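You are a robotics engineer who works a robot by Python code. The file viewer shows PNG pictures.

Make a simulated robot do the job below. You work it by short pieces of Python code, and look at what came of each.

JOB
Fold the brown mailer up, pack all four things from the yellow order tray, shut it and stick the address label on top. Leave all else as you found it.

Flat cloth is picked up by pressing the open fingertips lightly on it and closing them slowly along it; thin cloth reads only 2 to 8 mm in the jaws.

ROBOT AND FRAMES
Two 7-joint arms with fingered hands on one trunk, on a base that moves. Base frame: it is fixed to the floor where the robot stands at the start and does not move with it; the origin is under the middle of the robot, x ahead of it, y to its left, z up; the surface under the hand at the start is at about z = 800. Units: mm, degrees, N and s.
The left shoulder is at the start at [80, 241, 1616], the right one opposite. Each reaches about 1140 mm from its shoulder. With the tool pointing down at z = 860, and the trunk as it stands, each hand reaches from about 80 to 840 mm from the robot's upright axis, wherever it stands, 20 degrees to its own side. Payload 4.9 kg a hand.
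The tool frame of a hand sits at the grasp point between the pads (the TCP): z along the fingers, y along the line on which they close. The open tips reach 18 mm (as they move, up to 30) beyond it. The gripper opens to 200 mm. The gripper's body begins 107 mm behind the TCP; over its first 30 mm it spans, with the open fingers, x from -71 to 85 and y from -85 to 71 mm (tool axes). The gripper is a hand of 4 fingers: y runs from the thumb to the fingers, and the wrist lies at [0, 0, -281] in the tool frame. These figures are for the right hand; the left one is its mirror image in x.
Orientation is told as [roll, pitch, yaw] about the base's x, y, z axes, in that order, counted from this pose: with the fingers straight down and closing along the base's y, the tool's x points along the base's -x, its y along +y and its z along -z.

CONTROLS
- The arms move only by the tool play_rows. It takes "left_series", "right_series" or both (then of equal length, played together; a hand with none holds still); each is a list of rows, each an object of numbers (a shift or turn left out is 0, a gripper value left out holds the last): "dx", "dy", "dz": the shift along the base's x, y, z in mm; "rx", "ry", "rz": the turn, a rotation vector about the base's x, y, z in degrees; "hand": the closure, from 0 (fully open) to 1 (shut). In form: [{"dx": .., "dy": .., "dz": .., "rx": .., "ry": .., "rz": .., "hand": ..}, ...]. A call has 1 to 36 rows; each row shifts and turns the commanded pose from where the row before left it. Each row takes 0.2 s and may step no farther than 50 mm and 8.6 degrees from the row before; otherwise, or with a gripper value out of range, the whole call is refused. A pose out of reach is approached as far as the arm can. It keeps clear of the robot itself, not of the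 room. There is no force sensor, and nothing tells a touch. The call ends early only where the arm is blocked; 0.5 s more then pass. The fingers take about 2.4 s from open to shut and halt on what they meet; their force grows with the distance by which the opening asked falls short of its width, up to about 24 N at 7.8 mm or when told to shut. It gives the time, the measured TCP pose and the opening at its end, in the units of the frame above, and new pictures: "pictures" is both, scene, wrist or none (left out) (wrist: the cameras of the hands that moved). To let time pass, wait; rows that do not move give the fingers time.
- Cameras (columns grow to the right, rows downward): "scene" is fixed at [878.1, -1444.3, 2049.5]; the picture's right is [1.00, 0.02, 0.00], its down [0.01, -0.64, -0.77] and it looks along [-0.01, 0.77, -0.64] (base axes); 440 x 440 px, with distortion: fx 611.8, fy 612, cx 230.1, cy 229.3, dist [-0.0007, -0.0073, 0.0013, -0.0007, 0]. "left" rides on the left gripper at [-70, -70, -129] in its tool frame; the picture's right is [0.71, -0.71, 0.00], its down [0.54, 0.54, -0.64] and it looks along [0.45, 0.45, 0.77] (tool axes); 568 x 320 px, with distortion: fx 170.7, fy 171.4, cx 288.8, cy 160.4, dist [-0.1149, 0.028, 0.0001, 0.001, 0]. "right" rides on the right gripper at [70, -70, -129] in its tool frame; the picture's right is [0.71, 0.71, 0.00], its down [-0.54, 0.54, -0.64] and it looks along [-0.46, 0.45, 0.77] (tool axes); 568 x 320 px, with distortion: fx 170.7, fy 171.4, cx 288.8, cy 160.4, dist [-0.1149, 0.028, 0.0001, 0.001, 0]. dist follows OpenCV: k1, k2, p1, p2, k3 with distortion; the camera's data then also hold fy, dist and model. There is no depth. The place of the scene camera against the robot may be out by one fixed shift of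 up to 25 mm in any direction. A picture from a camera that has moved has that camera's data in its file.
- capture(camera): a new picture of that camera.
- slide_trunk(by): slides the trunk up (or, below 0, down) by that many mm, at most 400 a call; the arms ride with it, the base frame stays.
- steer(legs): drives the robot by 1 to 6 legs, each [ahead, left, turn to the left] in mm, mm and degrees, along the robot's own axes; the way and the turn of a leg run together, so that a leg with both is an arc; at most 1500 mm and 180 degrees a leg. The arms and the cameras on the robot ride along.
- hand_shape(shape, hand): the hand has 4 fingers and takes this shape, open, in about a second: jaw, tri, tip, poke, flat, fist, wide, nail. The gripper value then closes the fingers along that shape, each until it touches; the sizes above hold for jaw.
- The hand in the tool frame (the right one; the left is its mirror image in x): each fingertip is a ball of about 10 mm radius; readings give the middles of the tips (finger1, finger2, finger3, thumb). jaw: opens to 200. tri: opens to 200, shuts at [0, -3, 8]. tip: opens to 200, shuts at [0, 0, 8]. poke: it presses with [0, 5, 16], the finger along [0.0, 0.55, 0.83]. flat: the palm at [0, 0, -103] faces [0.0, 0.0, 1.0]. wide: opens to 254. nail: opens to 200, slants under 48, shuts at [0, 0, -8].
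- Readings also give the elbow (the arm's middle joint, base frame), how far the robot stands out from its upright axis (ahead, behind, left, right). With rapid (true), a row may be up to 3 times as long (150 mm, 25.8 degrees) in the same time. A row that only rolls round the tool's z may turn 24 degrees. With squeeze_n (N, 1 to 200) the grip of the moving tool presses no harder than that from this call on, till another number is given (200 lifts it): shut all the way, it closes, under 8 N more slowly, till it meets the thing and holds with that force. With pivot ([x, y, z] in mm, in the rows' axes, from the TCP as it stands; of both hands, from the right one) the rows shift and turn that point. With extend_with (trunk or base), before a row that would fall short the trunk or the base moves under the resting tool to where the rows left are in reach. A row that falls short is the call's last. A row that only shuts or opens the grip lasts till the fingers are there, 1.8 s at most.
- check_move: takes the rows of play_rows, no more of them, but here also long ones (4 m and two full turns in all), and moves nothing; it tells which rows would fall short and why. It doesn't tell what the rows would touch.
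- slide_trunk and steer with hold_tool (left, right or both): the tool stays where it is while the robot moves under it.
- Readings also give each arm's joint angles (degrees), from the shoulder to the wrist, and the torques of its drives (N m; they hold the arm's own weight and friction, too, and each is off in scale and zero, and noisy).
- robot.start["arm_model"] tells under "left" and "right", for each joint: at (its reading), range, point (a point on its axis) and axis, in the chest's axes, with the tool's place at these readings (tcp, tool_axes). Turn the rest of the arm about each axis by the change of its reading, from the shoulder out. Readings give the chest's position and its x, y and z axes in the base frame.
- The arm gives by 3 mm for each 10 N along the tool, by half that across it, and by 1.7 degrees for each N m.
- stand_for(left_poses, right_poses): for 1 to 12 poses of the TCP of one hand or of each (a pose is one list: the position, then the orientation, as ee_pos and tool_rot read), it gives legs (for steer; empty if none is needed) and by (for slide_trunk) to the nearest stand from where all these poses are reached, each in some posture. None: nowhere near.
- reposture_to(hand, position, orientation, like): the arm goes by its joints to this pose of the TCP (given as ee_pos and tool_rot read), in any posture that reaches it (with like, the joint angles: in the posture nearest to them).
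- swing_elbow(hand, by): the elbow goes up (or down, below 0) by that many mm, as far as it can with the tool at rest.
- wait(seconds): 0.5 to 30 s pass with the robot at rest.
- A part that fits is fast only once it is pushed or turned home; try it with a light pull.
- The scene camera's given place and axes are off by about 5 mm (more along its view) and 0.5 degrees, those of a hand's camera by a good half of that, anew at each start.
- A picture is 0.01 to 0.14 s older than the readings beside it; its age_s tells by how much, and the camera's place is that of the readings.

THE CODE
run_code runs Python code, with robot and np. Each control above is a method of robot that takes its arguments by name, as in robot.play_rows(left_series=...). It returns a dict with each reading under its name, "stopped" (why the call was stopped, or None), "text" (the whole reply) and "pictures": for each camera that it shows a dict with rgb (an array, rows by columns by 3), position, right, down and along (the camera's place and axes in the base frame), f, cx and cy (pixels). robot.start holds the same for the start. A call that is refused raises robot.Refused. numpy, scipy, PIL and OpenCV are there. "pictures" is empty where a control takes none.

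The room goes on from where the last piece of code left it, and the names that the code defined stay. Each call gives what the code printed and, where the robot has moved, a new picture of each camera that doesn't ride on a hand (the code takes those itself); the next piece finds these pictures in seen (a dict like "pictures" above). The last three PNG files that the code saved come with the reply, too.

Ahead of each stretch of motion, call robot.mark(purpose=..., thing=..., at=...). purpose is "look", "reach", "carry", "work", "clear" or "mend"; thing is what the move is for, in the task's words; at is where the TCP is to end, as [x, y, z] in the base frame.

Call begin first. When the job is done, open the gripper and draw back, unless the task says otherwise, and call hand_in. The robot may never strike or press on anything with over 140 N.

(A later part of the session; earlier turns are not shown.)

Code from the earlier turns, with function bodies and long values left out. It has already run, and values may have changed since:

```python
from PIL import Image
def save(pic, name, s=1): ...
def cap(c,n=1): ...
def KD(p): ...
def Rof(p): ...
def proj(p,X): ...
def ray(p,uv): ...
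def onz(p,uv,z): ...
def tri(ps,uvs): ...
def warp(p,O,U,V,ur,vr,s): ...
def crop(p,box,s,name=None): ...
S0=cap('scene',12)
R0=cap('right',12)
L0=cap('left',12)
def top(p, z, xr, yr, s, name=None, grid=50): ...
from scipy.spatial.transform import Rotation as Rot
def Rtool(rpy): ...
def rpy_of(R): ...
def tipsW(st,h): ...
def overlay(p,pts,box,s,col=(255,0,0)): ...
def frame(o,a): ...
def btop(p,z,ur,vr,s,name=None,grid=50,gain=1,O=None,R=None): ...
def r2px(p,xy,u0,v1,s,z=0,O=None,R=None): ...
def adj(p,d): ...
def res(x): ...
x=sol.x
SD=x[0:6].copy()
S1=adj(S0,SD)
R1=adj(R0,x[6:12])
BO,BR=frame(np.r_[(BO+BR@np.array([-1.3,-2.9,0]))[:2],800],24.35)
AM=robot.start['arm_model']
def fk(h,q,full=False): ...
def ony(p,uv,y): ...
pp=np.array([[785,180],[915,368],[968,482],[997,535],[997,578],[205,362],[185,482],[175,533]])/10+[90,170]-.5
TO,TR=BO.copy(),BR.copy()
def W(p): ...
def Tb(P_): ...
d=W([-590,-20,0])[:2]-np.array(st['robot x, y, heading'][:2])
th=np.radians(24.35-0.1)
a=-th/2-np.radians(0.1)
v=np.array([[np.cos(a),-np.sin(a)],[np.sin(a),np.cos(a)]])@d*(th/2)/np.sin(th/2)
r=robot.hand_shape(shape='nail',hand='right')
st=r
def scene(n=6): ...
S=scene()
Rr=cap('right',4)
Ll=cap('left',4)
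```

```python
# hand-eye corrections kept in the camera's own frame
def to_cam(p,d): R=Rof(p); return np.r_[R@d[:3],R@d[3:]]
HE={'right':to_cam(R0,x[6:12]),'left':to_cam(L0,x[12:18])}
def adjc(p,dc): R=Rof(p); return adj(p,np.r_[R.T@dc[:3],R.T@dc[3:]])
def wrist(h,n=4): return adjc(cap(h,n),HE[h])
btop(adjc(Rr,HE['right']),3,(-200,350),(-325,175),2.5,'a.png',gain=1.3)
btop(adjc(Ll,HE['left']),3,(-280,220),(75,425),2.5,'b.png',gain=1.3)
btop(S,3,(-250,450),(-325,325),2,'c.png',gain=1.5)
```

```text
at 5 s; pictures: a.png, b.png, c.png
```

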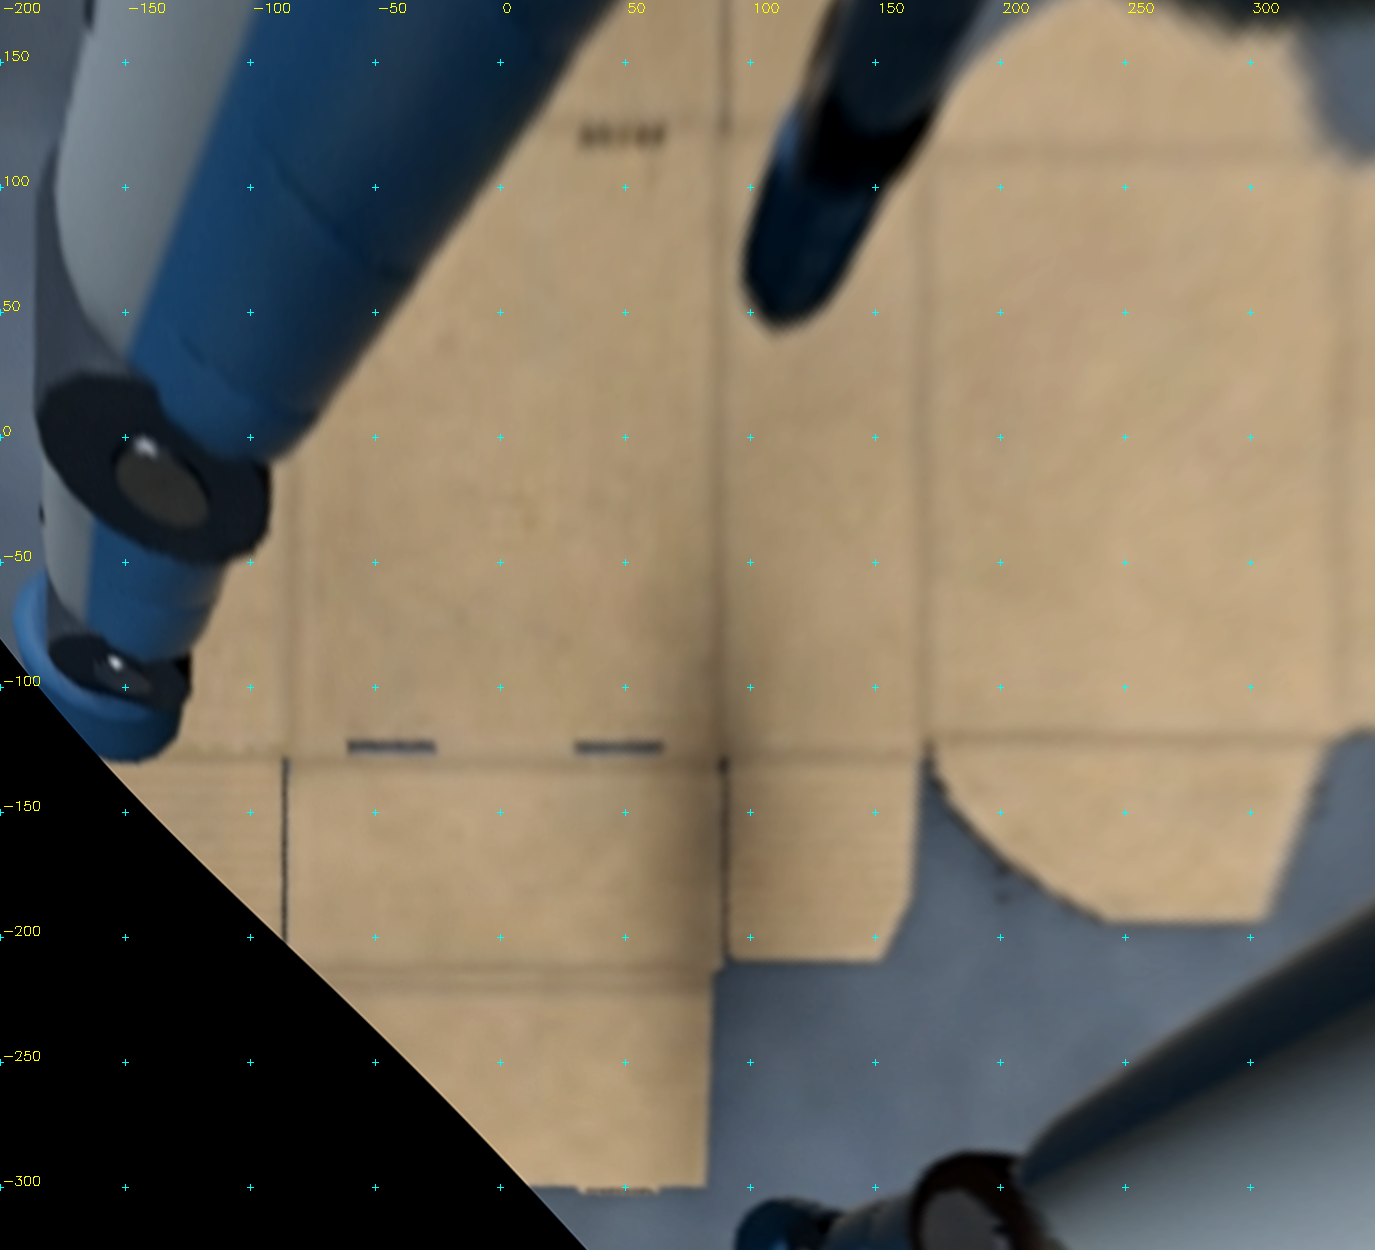

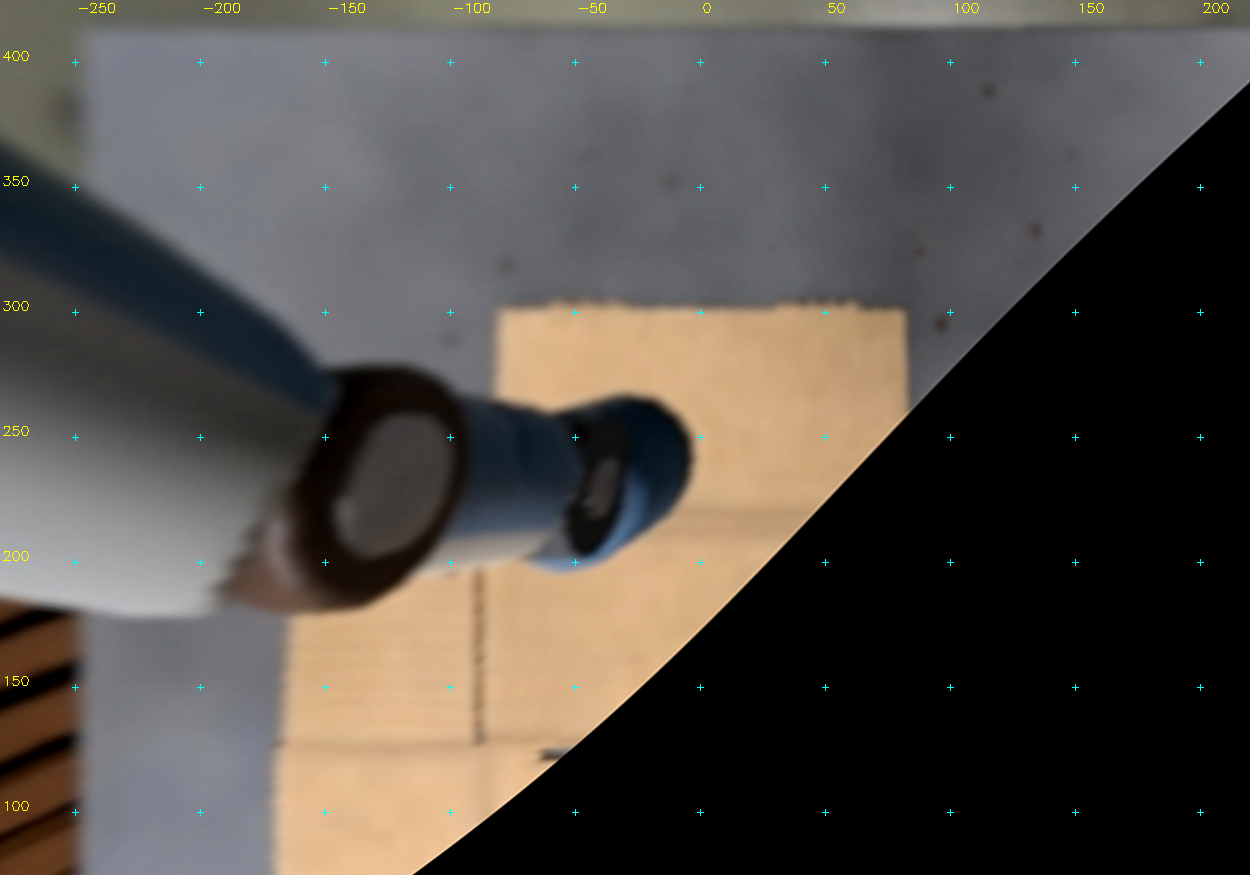

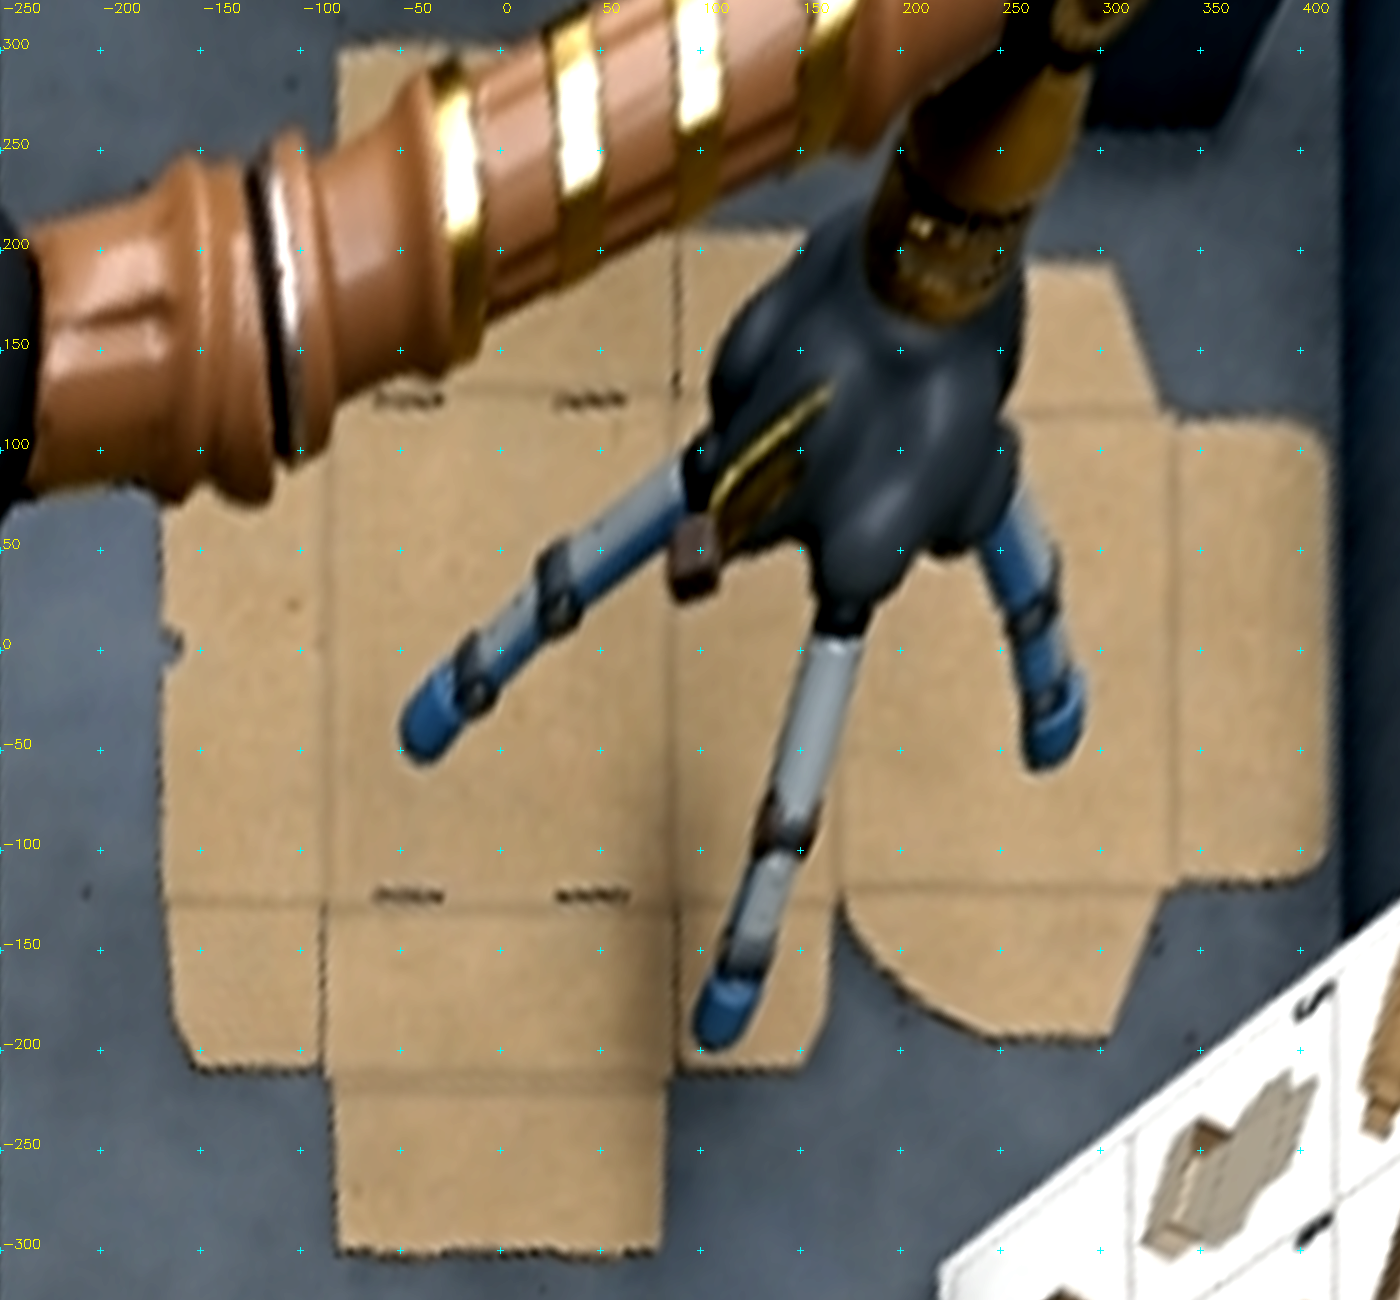

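```python
from scipy.spatial.transform import Slerp
def nrm(v): v=np.asarray(v,float); return v/np.linalg.norm(v)
def ori(z,y):
    z=nrm(z); y=np.asarray(y,float); y=nrm(y-z*(y@z)); return np.c_[np.cross(y,z),y,z]
def sd(a): return np.sin(np.radians(a))
def cd(a): return np.cos(np.radians(a))
def tilt(az,T,roll=0):
    # fingers lean T deg from straight down toward azimuth az (0=+u, 90=+v); tool y toward az, then rolled about tool z
    R=ori([cd(az)*sd(T),sd(az)*sd(T),-cd(T)],[cd(az),sd(az),0.0] if T<89 else [0,0,1])
    return R@Rot.from_euler('z',roll,degrees=True).as_matrix()
def meas(st,h): return Tb(st[h+'_ee_pos']),TR.T@Rtool(st[h+'_tool_rot'])
def tipsT(st,h): return Tb(tipsW(st,h))
CMD={h:[*meas(st,h),0.0] for h in ['left','right']}
def angd(A,B): return np.degrees(Rot.from_matrix(B@A.T).magnitude())
def plan(segs,start=None):
    # segs: list of dict(left=(p,R,g), right=(p,R,g), v=mm/row, w=deg/row, n=min rows)
    cur={h:list(v) for h,v in (start or CMD).items()}; out={'left':[],'right':[]}
    for s in segs:
        n=s.get('n',1); tg={}
        for h in cur:
            t=s.get(h) or (None,None,None); t=list(t)+[None]*(3-len(t))
            t=[cur[h][i] if t[i] is None else t[i] for i in range(3)]; t[0]=np.asarray(t[0],float); tg[h]=t
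            n=max(n,int(np.ceil(np.linalg.norm(t[0]-cur[h][0])/s.get('v',40)-1e-6)),int(np.ceil(angd(cur[h][1],t[1])/s.get('w',8)-1e-6)),int(np.ceil(abs(t[2]-cur[h][2])/0.085-1e-6)) if s.get('gs',True) else 1)
        for h in cur:
            rv=Rot.from_matrix(tg[h][1]@cur[h][1].T).as_rotvec()
            for k in range(1,n+1):
                f=k/n; out[h].append([cur[h][0]*(1-f)+tg[h][0]*f,Rot.from_rotvec(rv*f).as_matrix()@cur[h][1],cur[h][2]*(1-f)+tg[h][2]*f])
        cur=tg
    return out
def rows_of(h,path,start=None):
    prev=start or CMD[h]; rows=[]
    for p in path:
        d=TR@(p[0]-prev[0]); rv=TR@np.degrees(Rot.from_matrix(p[1]@prev[1].T).as_rotvec())
        rows.append(dict(dx=float(d[0]),dy=float(d[1]),dz=float(d[2]),rx=float(rv[0]),ry=float(rv[1]),rz=float(rv[2]),hand=float(np.clip(p[2],0,1)))); prev=p
    return rows
def moving(h,path): return any(np.linalg.norm(p[0]-CMD[h][0])>1e-6 or angd(p[1],CMD[h][1])>1e-4 or abs(p[2]-CMD[h][2])>1e-6 for p in path)
def check(pl):
    for h in pl:
        if moving(h,pl[h]):
            path=pl[h]
            if len(path)>36: path=[path[i] for i in np.linspace(0,len(path)-1,36).round().astype(int)]
            print(h,len(pl[h]),'rows:',robot.check_move(**{h+'_series':rows_of(h,path)})['text'])
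def report(hs=('left','right')):
    for h in hs:
        p,R=meas(st,h)
        print(h,'pos',p,'err',p-CMD[h][0],'rot err',np.degrees(Rot.from_matrix(R@CMD[h][1].T).as_rotvec()),'w',st[h+'_gripper_width'],'\n   q',st[h+'_joint angles'],'tau',st[h+'_joint torques'],'\n   tips',st[h+'_fingertips'])
KNOWN=set(st.keys())
def play(pl,quiet=False,**kw):
    global st
    hs=[h for h in pl if moving(h,pl[h])] or ['right']
    N=len(pl[hs[0]]); nch=int(np.ceil(N/36)); edges=np.linspace(0,N,nch+1).round().astype(int)
    for a,b in zip(edges[:-1],edges[1:]):
        r=robot.play_rows(**{h+'_series':rows_of(h,pl[h][a:b]) for h in hs},**kw); st=r
        extra={k:v for k,v in r.items() if k not in KNOWN}
        if extra: print('EXTRA',extra)
        if r['stopped']:
            print('STOPPED',r['stopped'],r['text'][:400])
            for h in hs: CMD[h]=[*meas(st,h),pl[h][b-1][2]]
            report(); return False
        for h in hs: CMD[h]=list(pl[h][b-1])
    if not quiet: report()
    return True
def mark(pu,th,p): robot.mark(purpose=pu,thing=th,at=[float(round(a)) for a in W(p)])
def G(w): return 1-w/200
RL=ori([0,-sd(20),-cd(20)],[0,-1,0])
RA=tilt(0,25)
Lmid=Rot.from_euler('z',-90,degrees=True).as_matrix()@CMD['left'][1]
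pl=plan([dict(left=([35,260,125],Lmid,0.5),right=([-90,-150,95],tilt(45,12),0.4)),dict(left=([15,45,45],RL,0.97),right=([-175,-70,50],RA,G(40)))])
check(pl)
```

```text
left 24 rows: every row is in reach
left fingertips at the last pose, as now bent (base frame): [[597.0, -6.0, 838.0], [740.0, -54.0, 876.0], [797.0, 85.0, 838.0], [655.0, 134.0, 801.0]]
right 24 rows: every row is in reach
right fingertips at the last pose, as now bent (base frame): [[508.0, -13.0, 860.0], [664.0, -98.0, 889.0], [625.0, -270.0, 860.0], [483.0, -180.0, 797.0]]
at 5 s; pictures: scene
```

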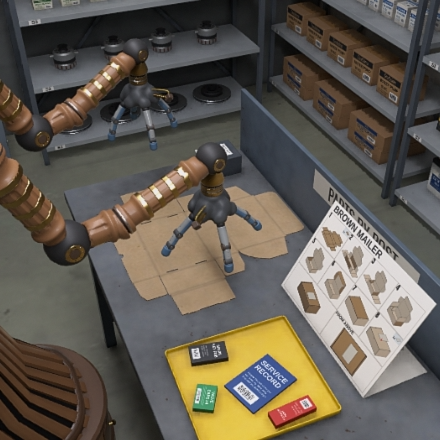

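```python
mark('reach','brown mailer',[-175,-70,50])
play(pl)
def look(s=2.5,hs=('right','left'),box=(60,130,330,400),sc=5):
    global S,Rr,Ll
    S=scene(); crop(S,box,sc,'a.png')
    Rr=wrist('right'); Ll=wrist('left')
    if 'right' in hs: save(Rr,'b.png',s)
    if 'left' in hs: save(Ll,'c.png',s)
look()
print(tipsT(st,'right'),tipsT(st,'left'))
```

```text
EXTRA {"left joints allow a turn about the tool's z of": [100.0, -250.0], "right joints allow a turn about the tool's z of": [20.0, -240.0]}
left pos [15.31 41.89 47.  ] err [ 0.31 -3.11  2.  ] rot err [-0.    0.   -0.05] w 5.8 
   q [9.2, 10.5, -21.4, 88.5, 23.4, -93.3, -75.4] tau [-0.5, 22.42, 0.56, 12.5, 0.38, 0.42, 0.14] 
   tips [[-12.7, 0.0, 8.7], [0.0, 13.5, 9.2], [13.5, -0.3, 9.2], [-0.1, -13.1, 8.7]]
right pos [-175.43  -71.56   50.1 ] err [-0.43 -1.56  0.1 ] rot err [-0.1   0.2   0.15] w 40.1 
   q [-3.9, -24.8, -24.1, 118.9, -20.5, -73.3, 25.5] tau [-2.35, 4.52, -1.25, 13.89, -0.6, 0.76, 0.08] 
   tips [[145.4, -0.9, -12.8], [-0.5, 28.9, -8.7], [-146.7, -0.3, -13.2], [-0.4, -29.7, -8.5]]
[[-182.     73.85   61.09]
 [-152.84  -71.96   70.12]
 [-180.85 -218.25   62.21]
 [-205.95  -72.04   45.36]] [[ 2.61 38.93 38.82]
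 [15.3  26.06 42.97]
 [28.81 39.01 38.25]
 [15.22 51.22 34.34]]
at 11 s; pictures: scene, a.png, b.png, c.png
```

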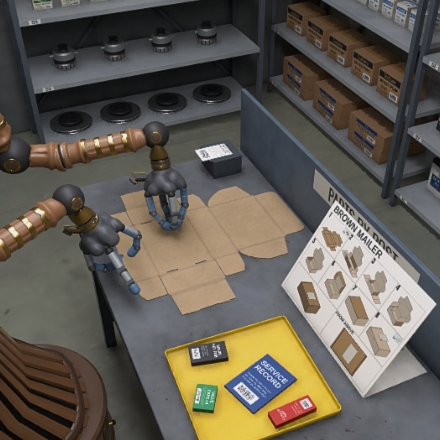

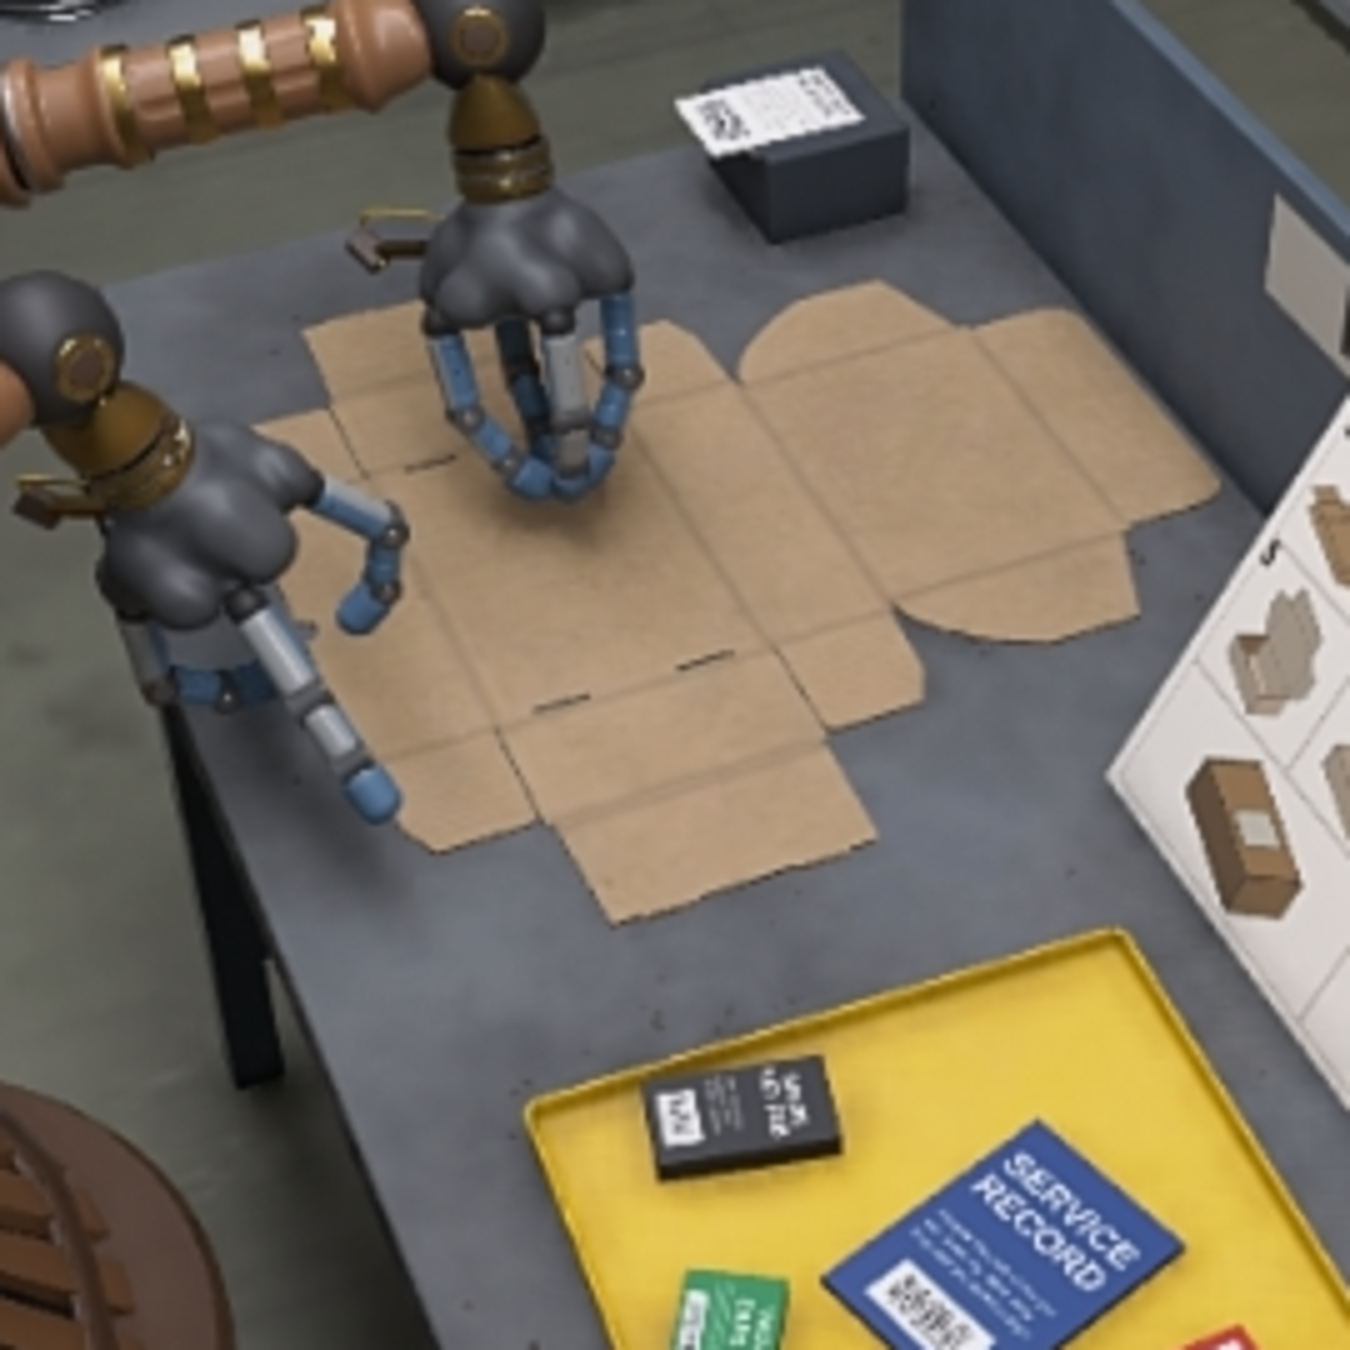

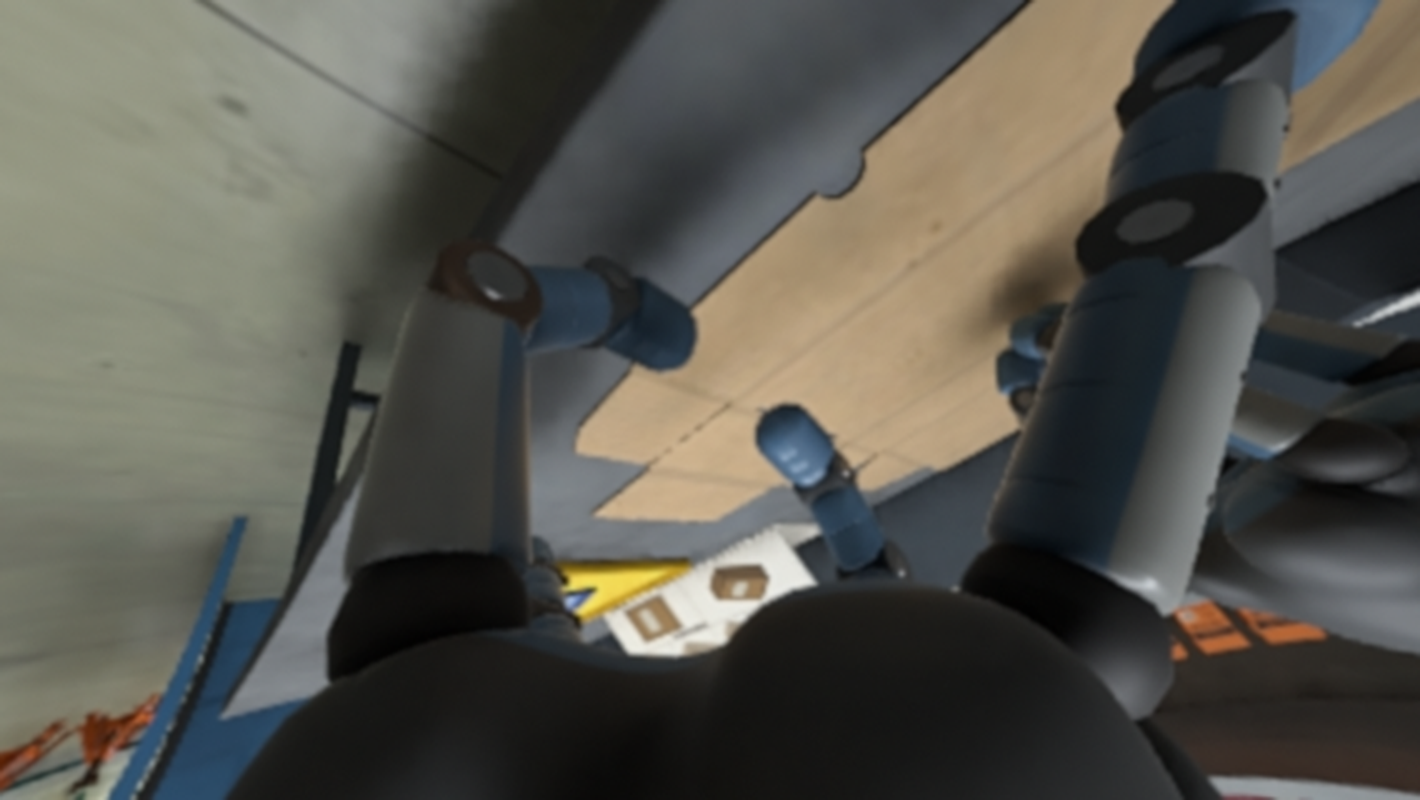

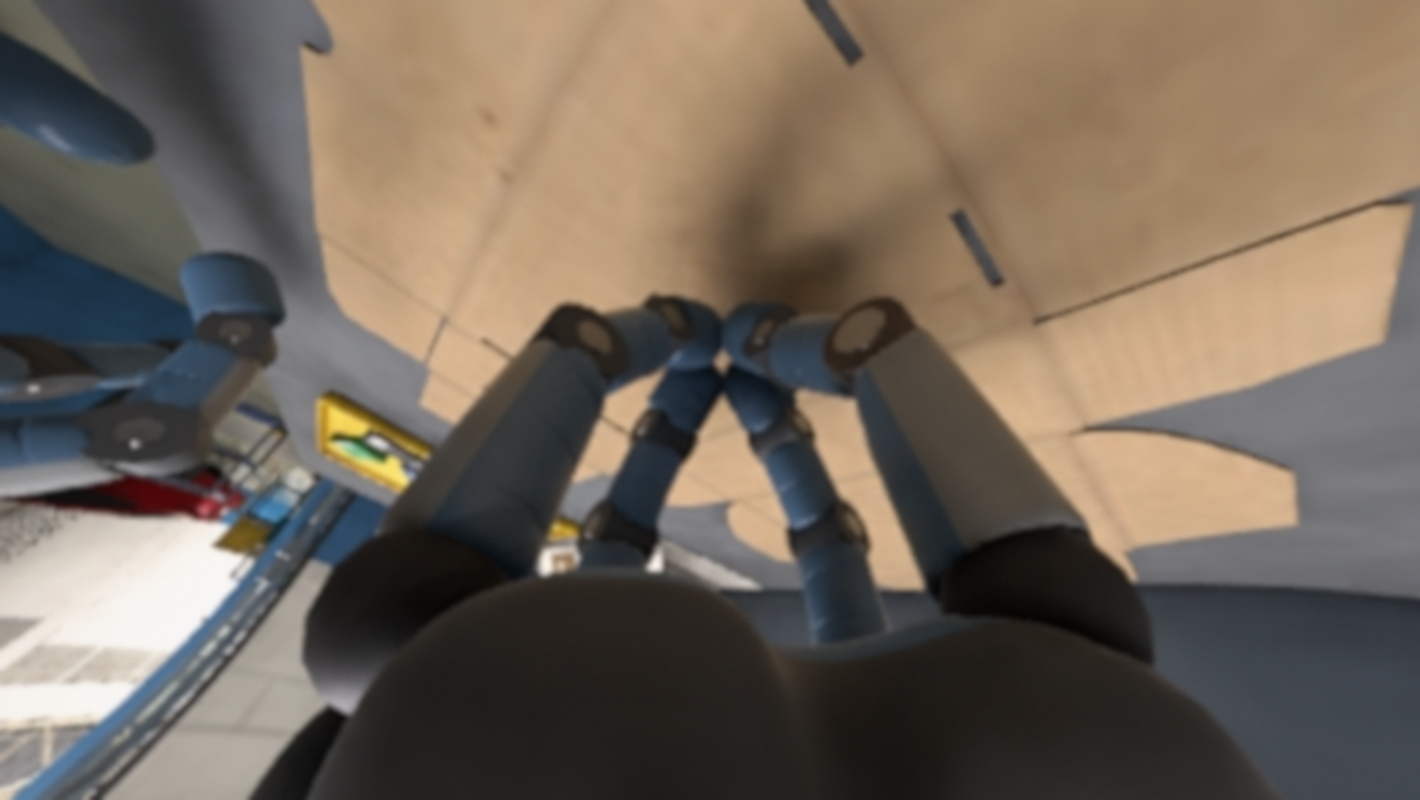

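```python
Rr=wrist('right',10)
crop(Rr,(170,85,370,245),7,'b.png')
def onplane(p,uv,P0,N):
    d=ray(p,uv); t=((P0-p['position'])@N)/(d@N); return p['position']+d*t[:,None]
Rw=Rtool(st['right_tool_rot']); Pw=np.array(st['right_ee_pos'])
# joint hubs seen from +x side, about 9 mm off the finger's plane
pp=np.array([[497,275],[615,287]])/2.5-0.3
print((onplane(Rr,pp,Pw+Rw[:,0]*10,Rw[:,0])-Pw)@Rw)
pp=np.array([[668,338],[790,437],[790,405],[820,480]])/2.5-0.3
print((onplane(Rr,pp,Pw,Rw[:,0])-Pw)@Rw)
print(proj(Rr,tipsW(st,'right'))*2.5)
S=scene(12); crop(S,(75,220,155,300),14,'a.png')
pp=np.array([[390,535],[385,595],[160,690],[225,690]])/5+[60,130]-0.5
print((onplane(S,pp,Pw-Rw[:,0]*10,Rw[:,0])-Pw)@Rw)
print(onplane(S,np.array([[358,612]])/5+[60,130]-0.5,Pw,Rw[:,0])@Rw-Pw@Rw)
btop(Rr,3,(-260,0),(-130,130),4,'c.png',grid=20)
```

```text
[[ 10.   -77.95 -43.14]
 [ 10.   -53.93 -13.6 ]]
[[ -0.   -27.4    0.7 ]
 [ -0.    38.56  -0.82]
 [  0.    43.13  23.41]
 [ -0.    55.64 -13.77]]
[[1188.55   41.47]
 [ 774.92  438.69]
 [ 526.75  556.52]
 [ 658.33  348.48]]
[[-10.    78.02 -51.27]
 [-10.    53.6  -15.65]
 [-10.   -78.2  -51.72]
 [-10.   -51.5  -24.17]]
[[-0.   33.66 -7.51]]
at 11 s; pictures: b.png, a.png, c.png
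```

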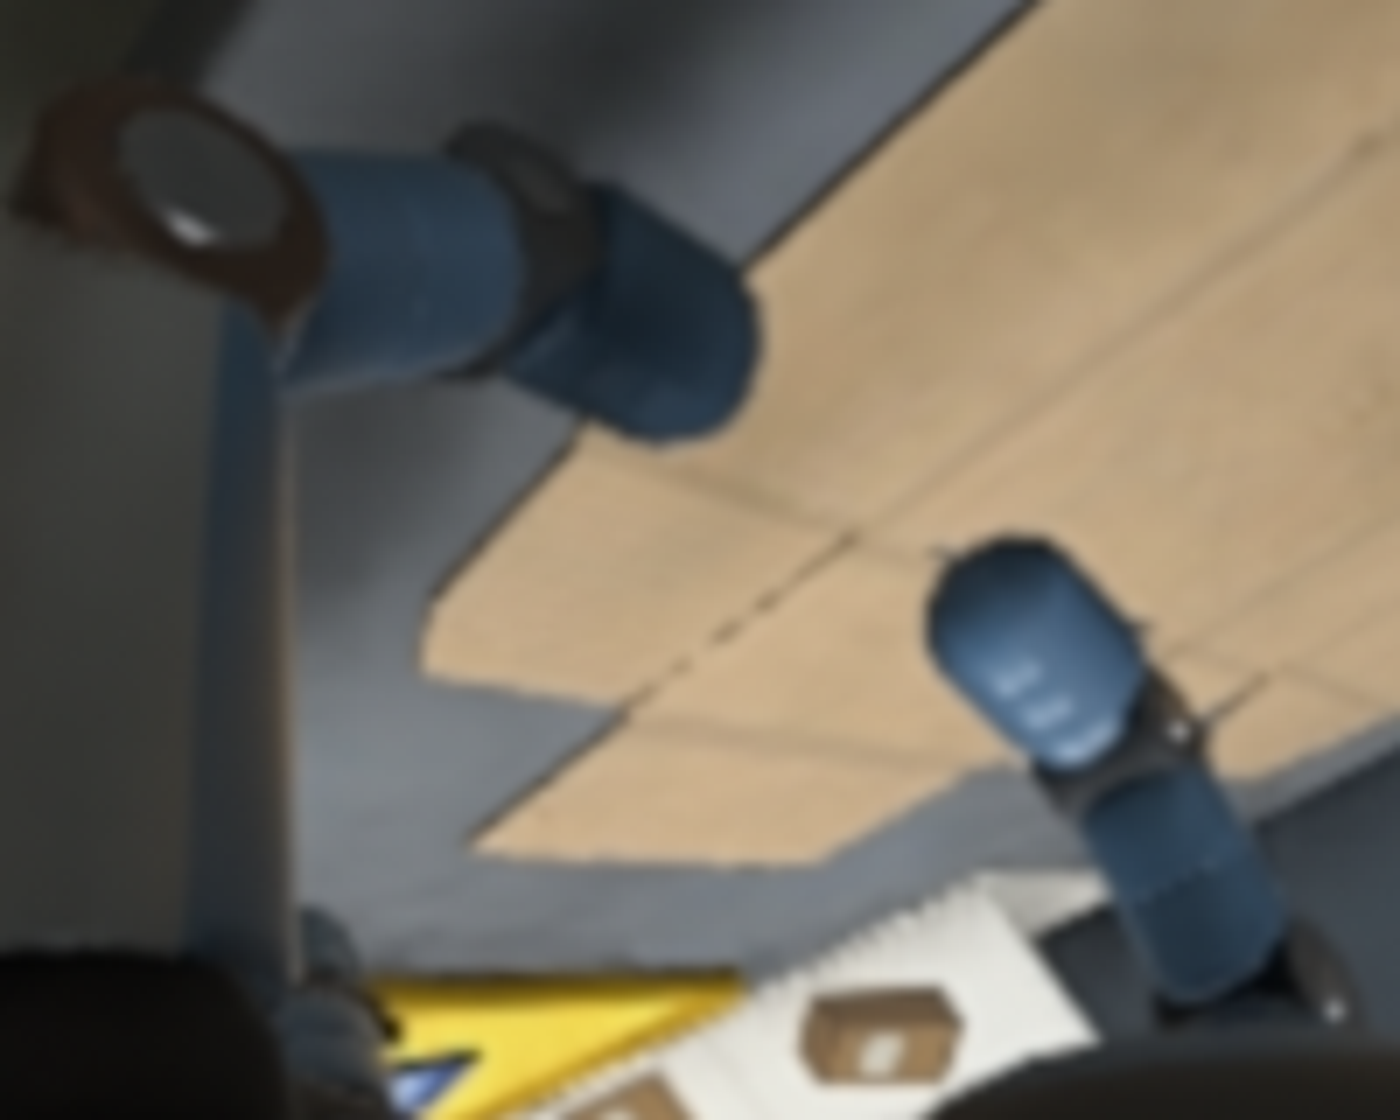

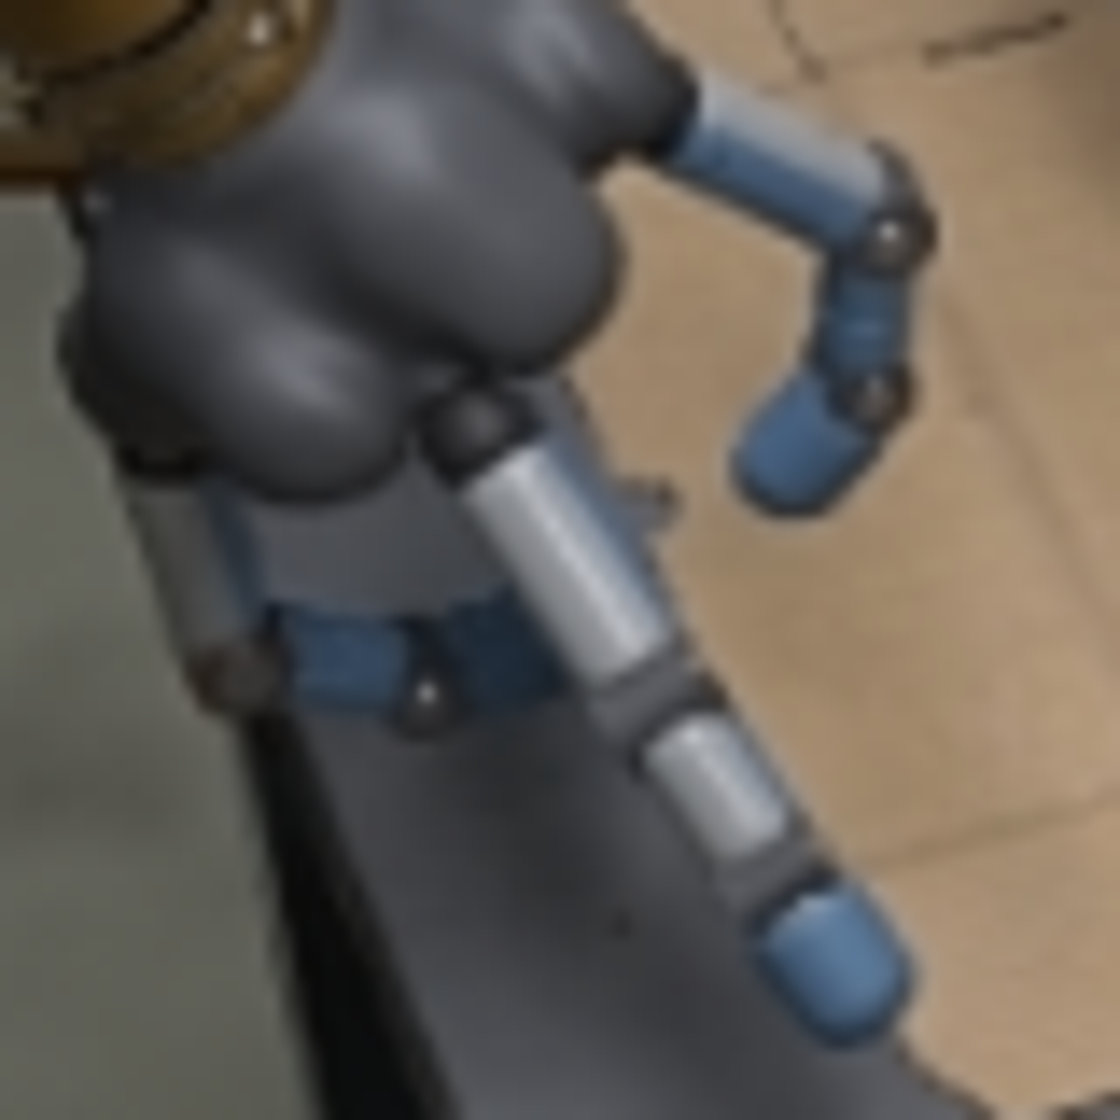

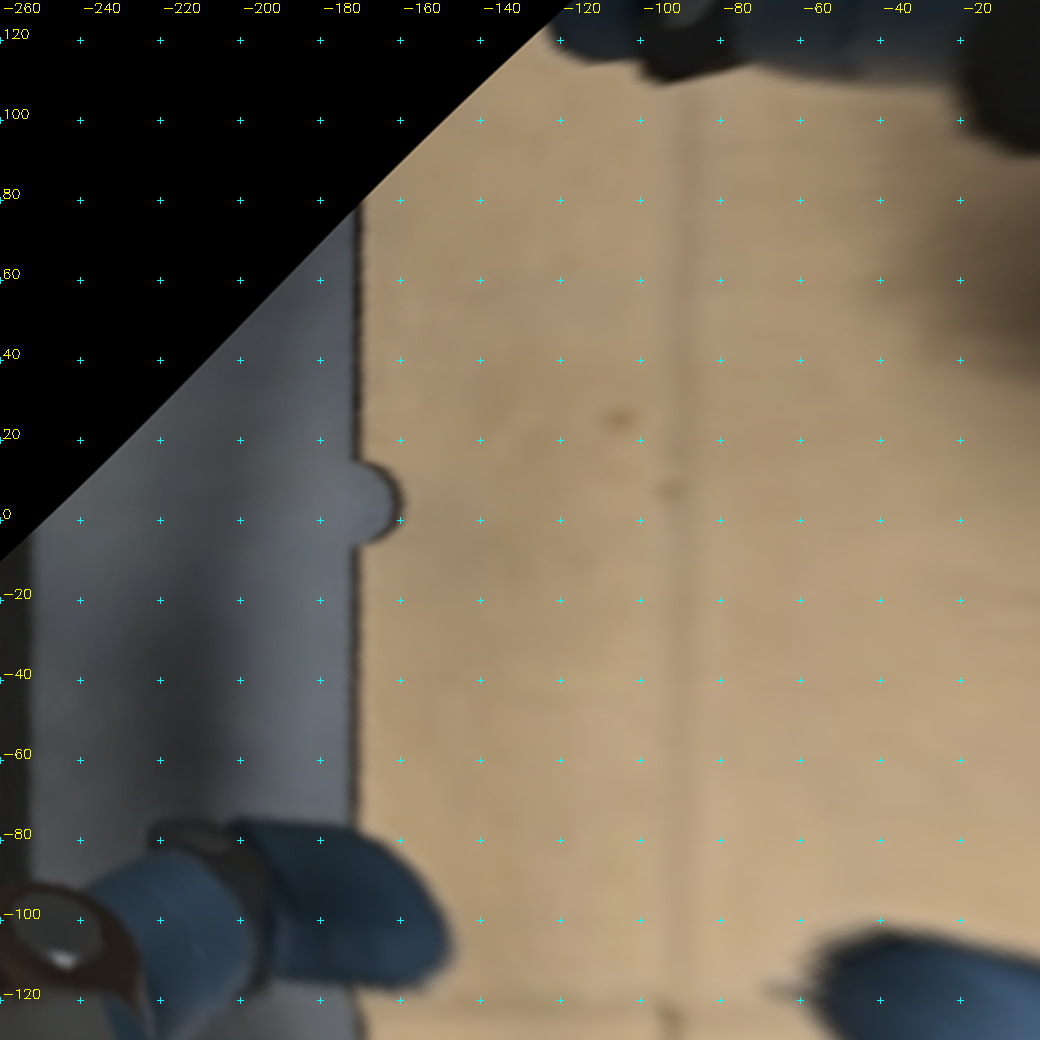

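```python
def sync(h): CMD[h][0],CMD[h][1]=meas(st,h)
sync('left'); sync('right')
def at(pt,R,off): return np.asarray(pt,float)-R@np.asarray(off,float)
TH=np.array([-0.4,-29.7,-8.5]); LT=np.array([0,-13.1,8.7])
RA=tilt(0,6)
mark('reach','brown mailer',at([-187,-98,11],RA,TH))
pl=plan([dict(left=(at([35,52,17],RL,LT),RL),right=(at([-187,-98,18],RA,TH),RA),v=15,w=5),
         dict(left=(at([35,52,9],RL,LT),RL),right=(at([-187,-98,11],RA,TH),RA),v=3)])
play(pl)
print(tipsT(st,'right'),tipsT(st,'left'))
```

```text
EXTRA {"left joints allow a turn about the tool's z of": [100.0, -250.0], "right joints allow a turn about the tool's z of": [120.0, -200.0]}
left pos [34.25 45.17 24.5 ] err [-0.75  2.51  2.84] rot err [ 0.   -0.1   0.05] w 5.8 
   q [8.7, 13.1, -21.3, 82.2, 24.1, -89.6, -76.6] tau [-1.81, 20.54, -0.43, 9.62, 0.35, 0.7, 0.12] 
   tips [[-13.0, 1.0, 8.1], [0.0, 13.5, 9.2], [13.1, 1.2, 9.2], [-0.5, -10.5, 6.8]]
right pos [-155.58  -96.34    5.9 ] err [0.99 1.26 0.25] rot err [ 0.2  -0.2  -0.35] w 40.1 
   q [0.7, -13.0, -21.9, 108.5, -6.9, -90.4, 20.1] tau [-2.16, 9.65, -0.56, 13.54, -0.32, 0.09, 0.1] 
   tips [[145.4, -0.9, -12.8], [-0.5, 28.9, -8.7], [-146.7, -0.3, -13.2], [-0.4, -29.7, -8.5]]
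[[-156.97   49.02   19.04]
 [-127.8   -97.05   17.67]
 [-158.2  -243.08   18.48]
 [-186.03  -96.58   11.14]] [[21.27 41.45 17.21]
 [34.27 29.34 20.47]
 [47.37 40.91 16.29]
 [33.76 52.71 14.52]]
at 13 s; pictures: scene
```

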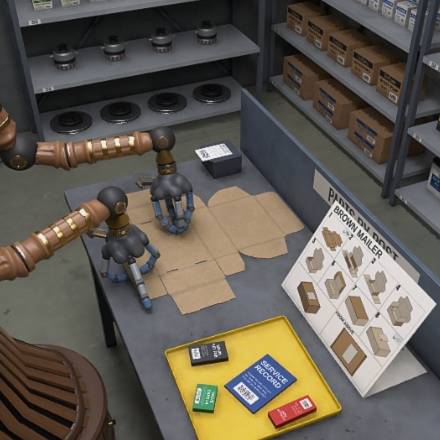

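```python
Rp=Rr
look(box=(80,190,220,330),sc=9)
im=np.hstack([btop(Rr,3,(-230,-100),(-140,60),5,grid=20),btop(Ll,3,(-230,-100),(-140,60),5,grid=20)])
Image.fromarray(im).save('c.png')
print(Tb(Rr['position']),Tb(Rp['position']),Tb(Ll['position']))
```

```text
[-238.19  -28.46  125.36] [-290.95   -3.19  136.45] [-33.62 154.54 122.23]
at 13 s; pictures: a.png, b.png, c.png
```

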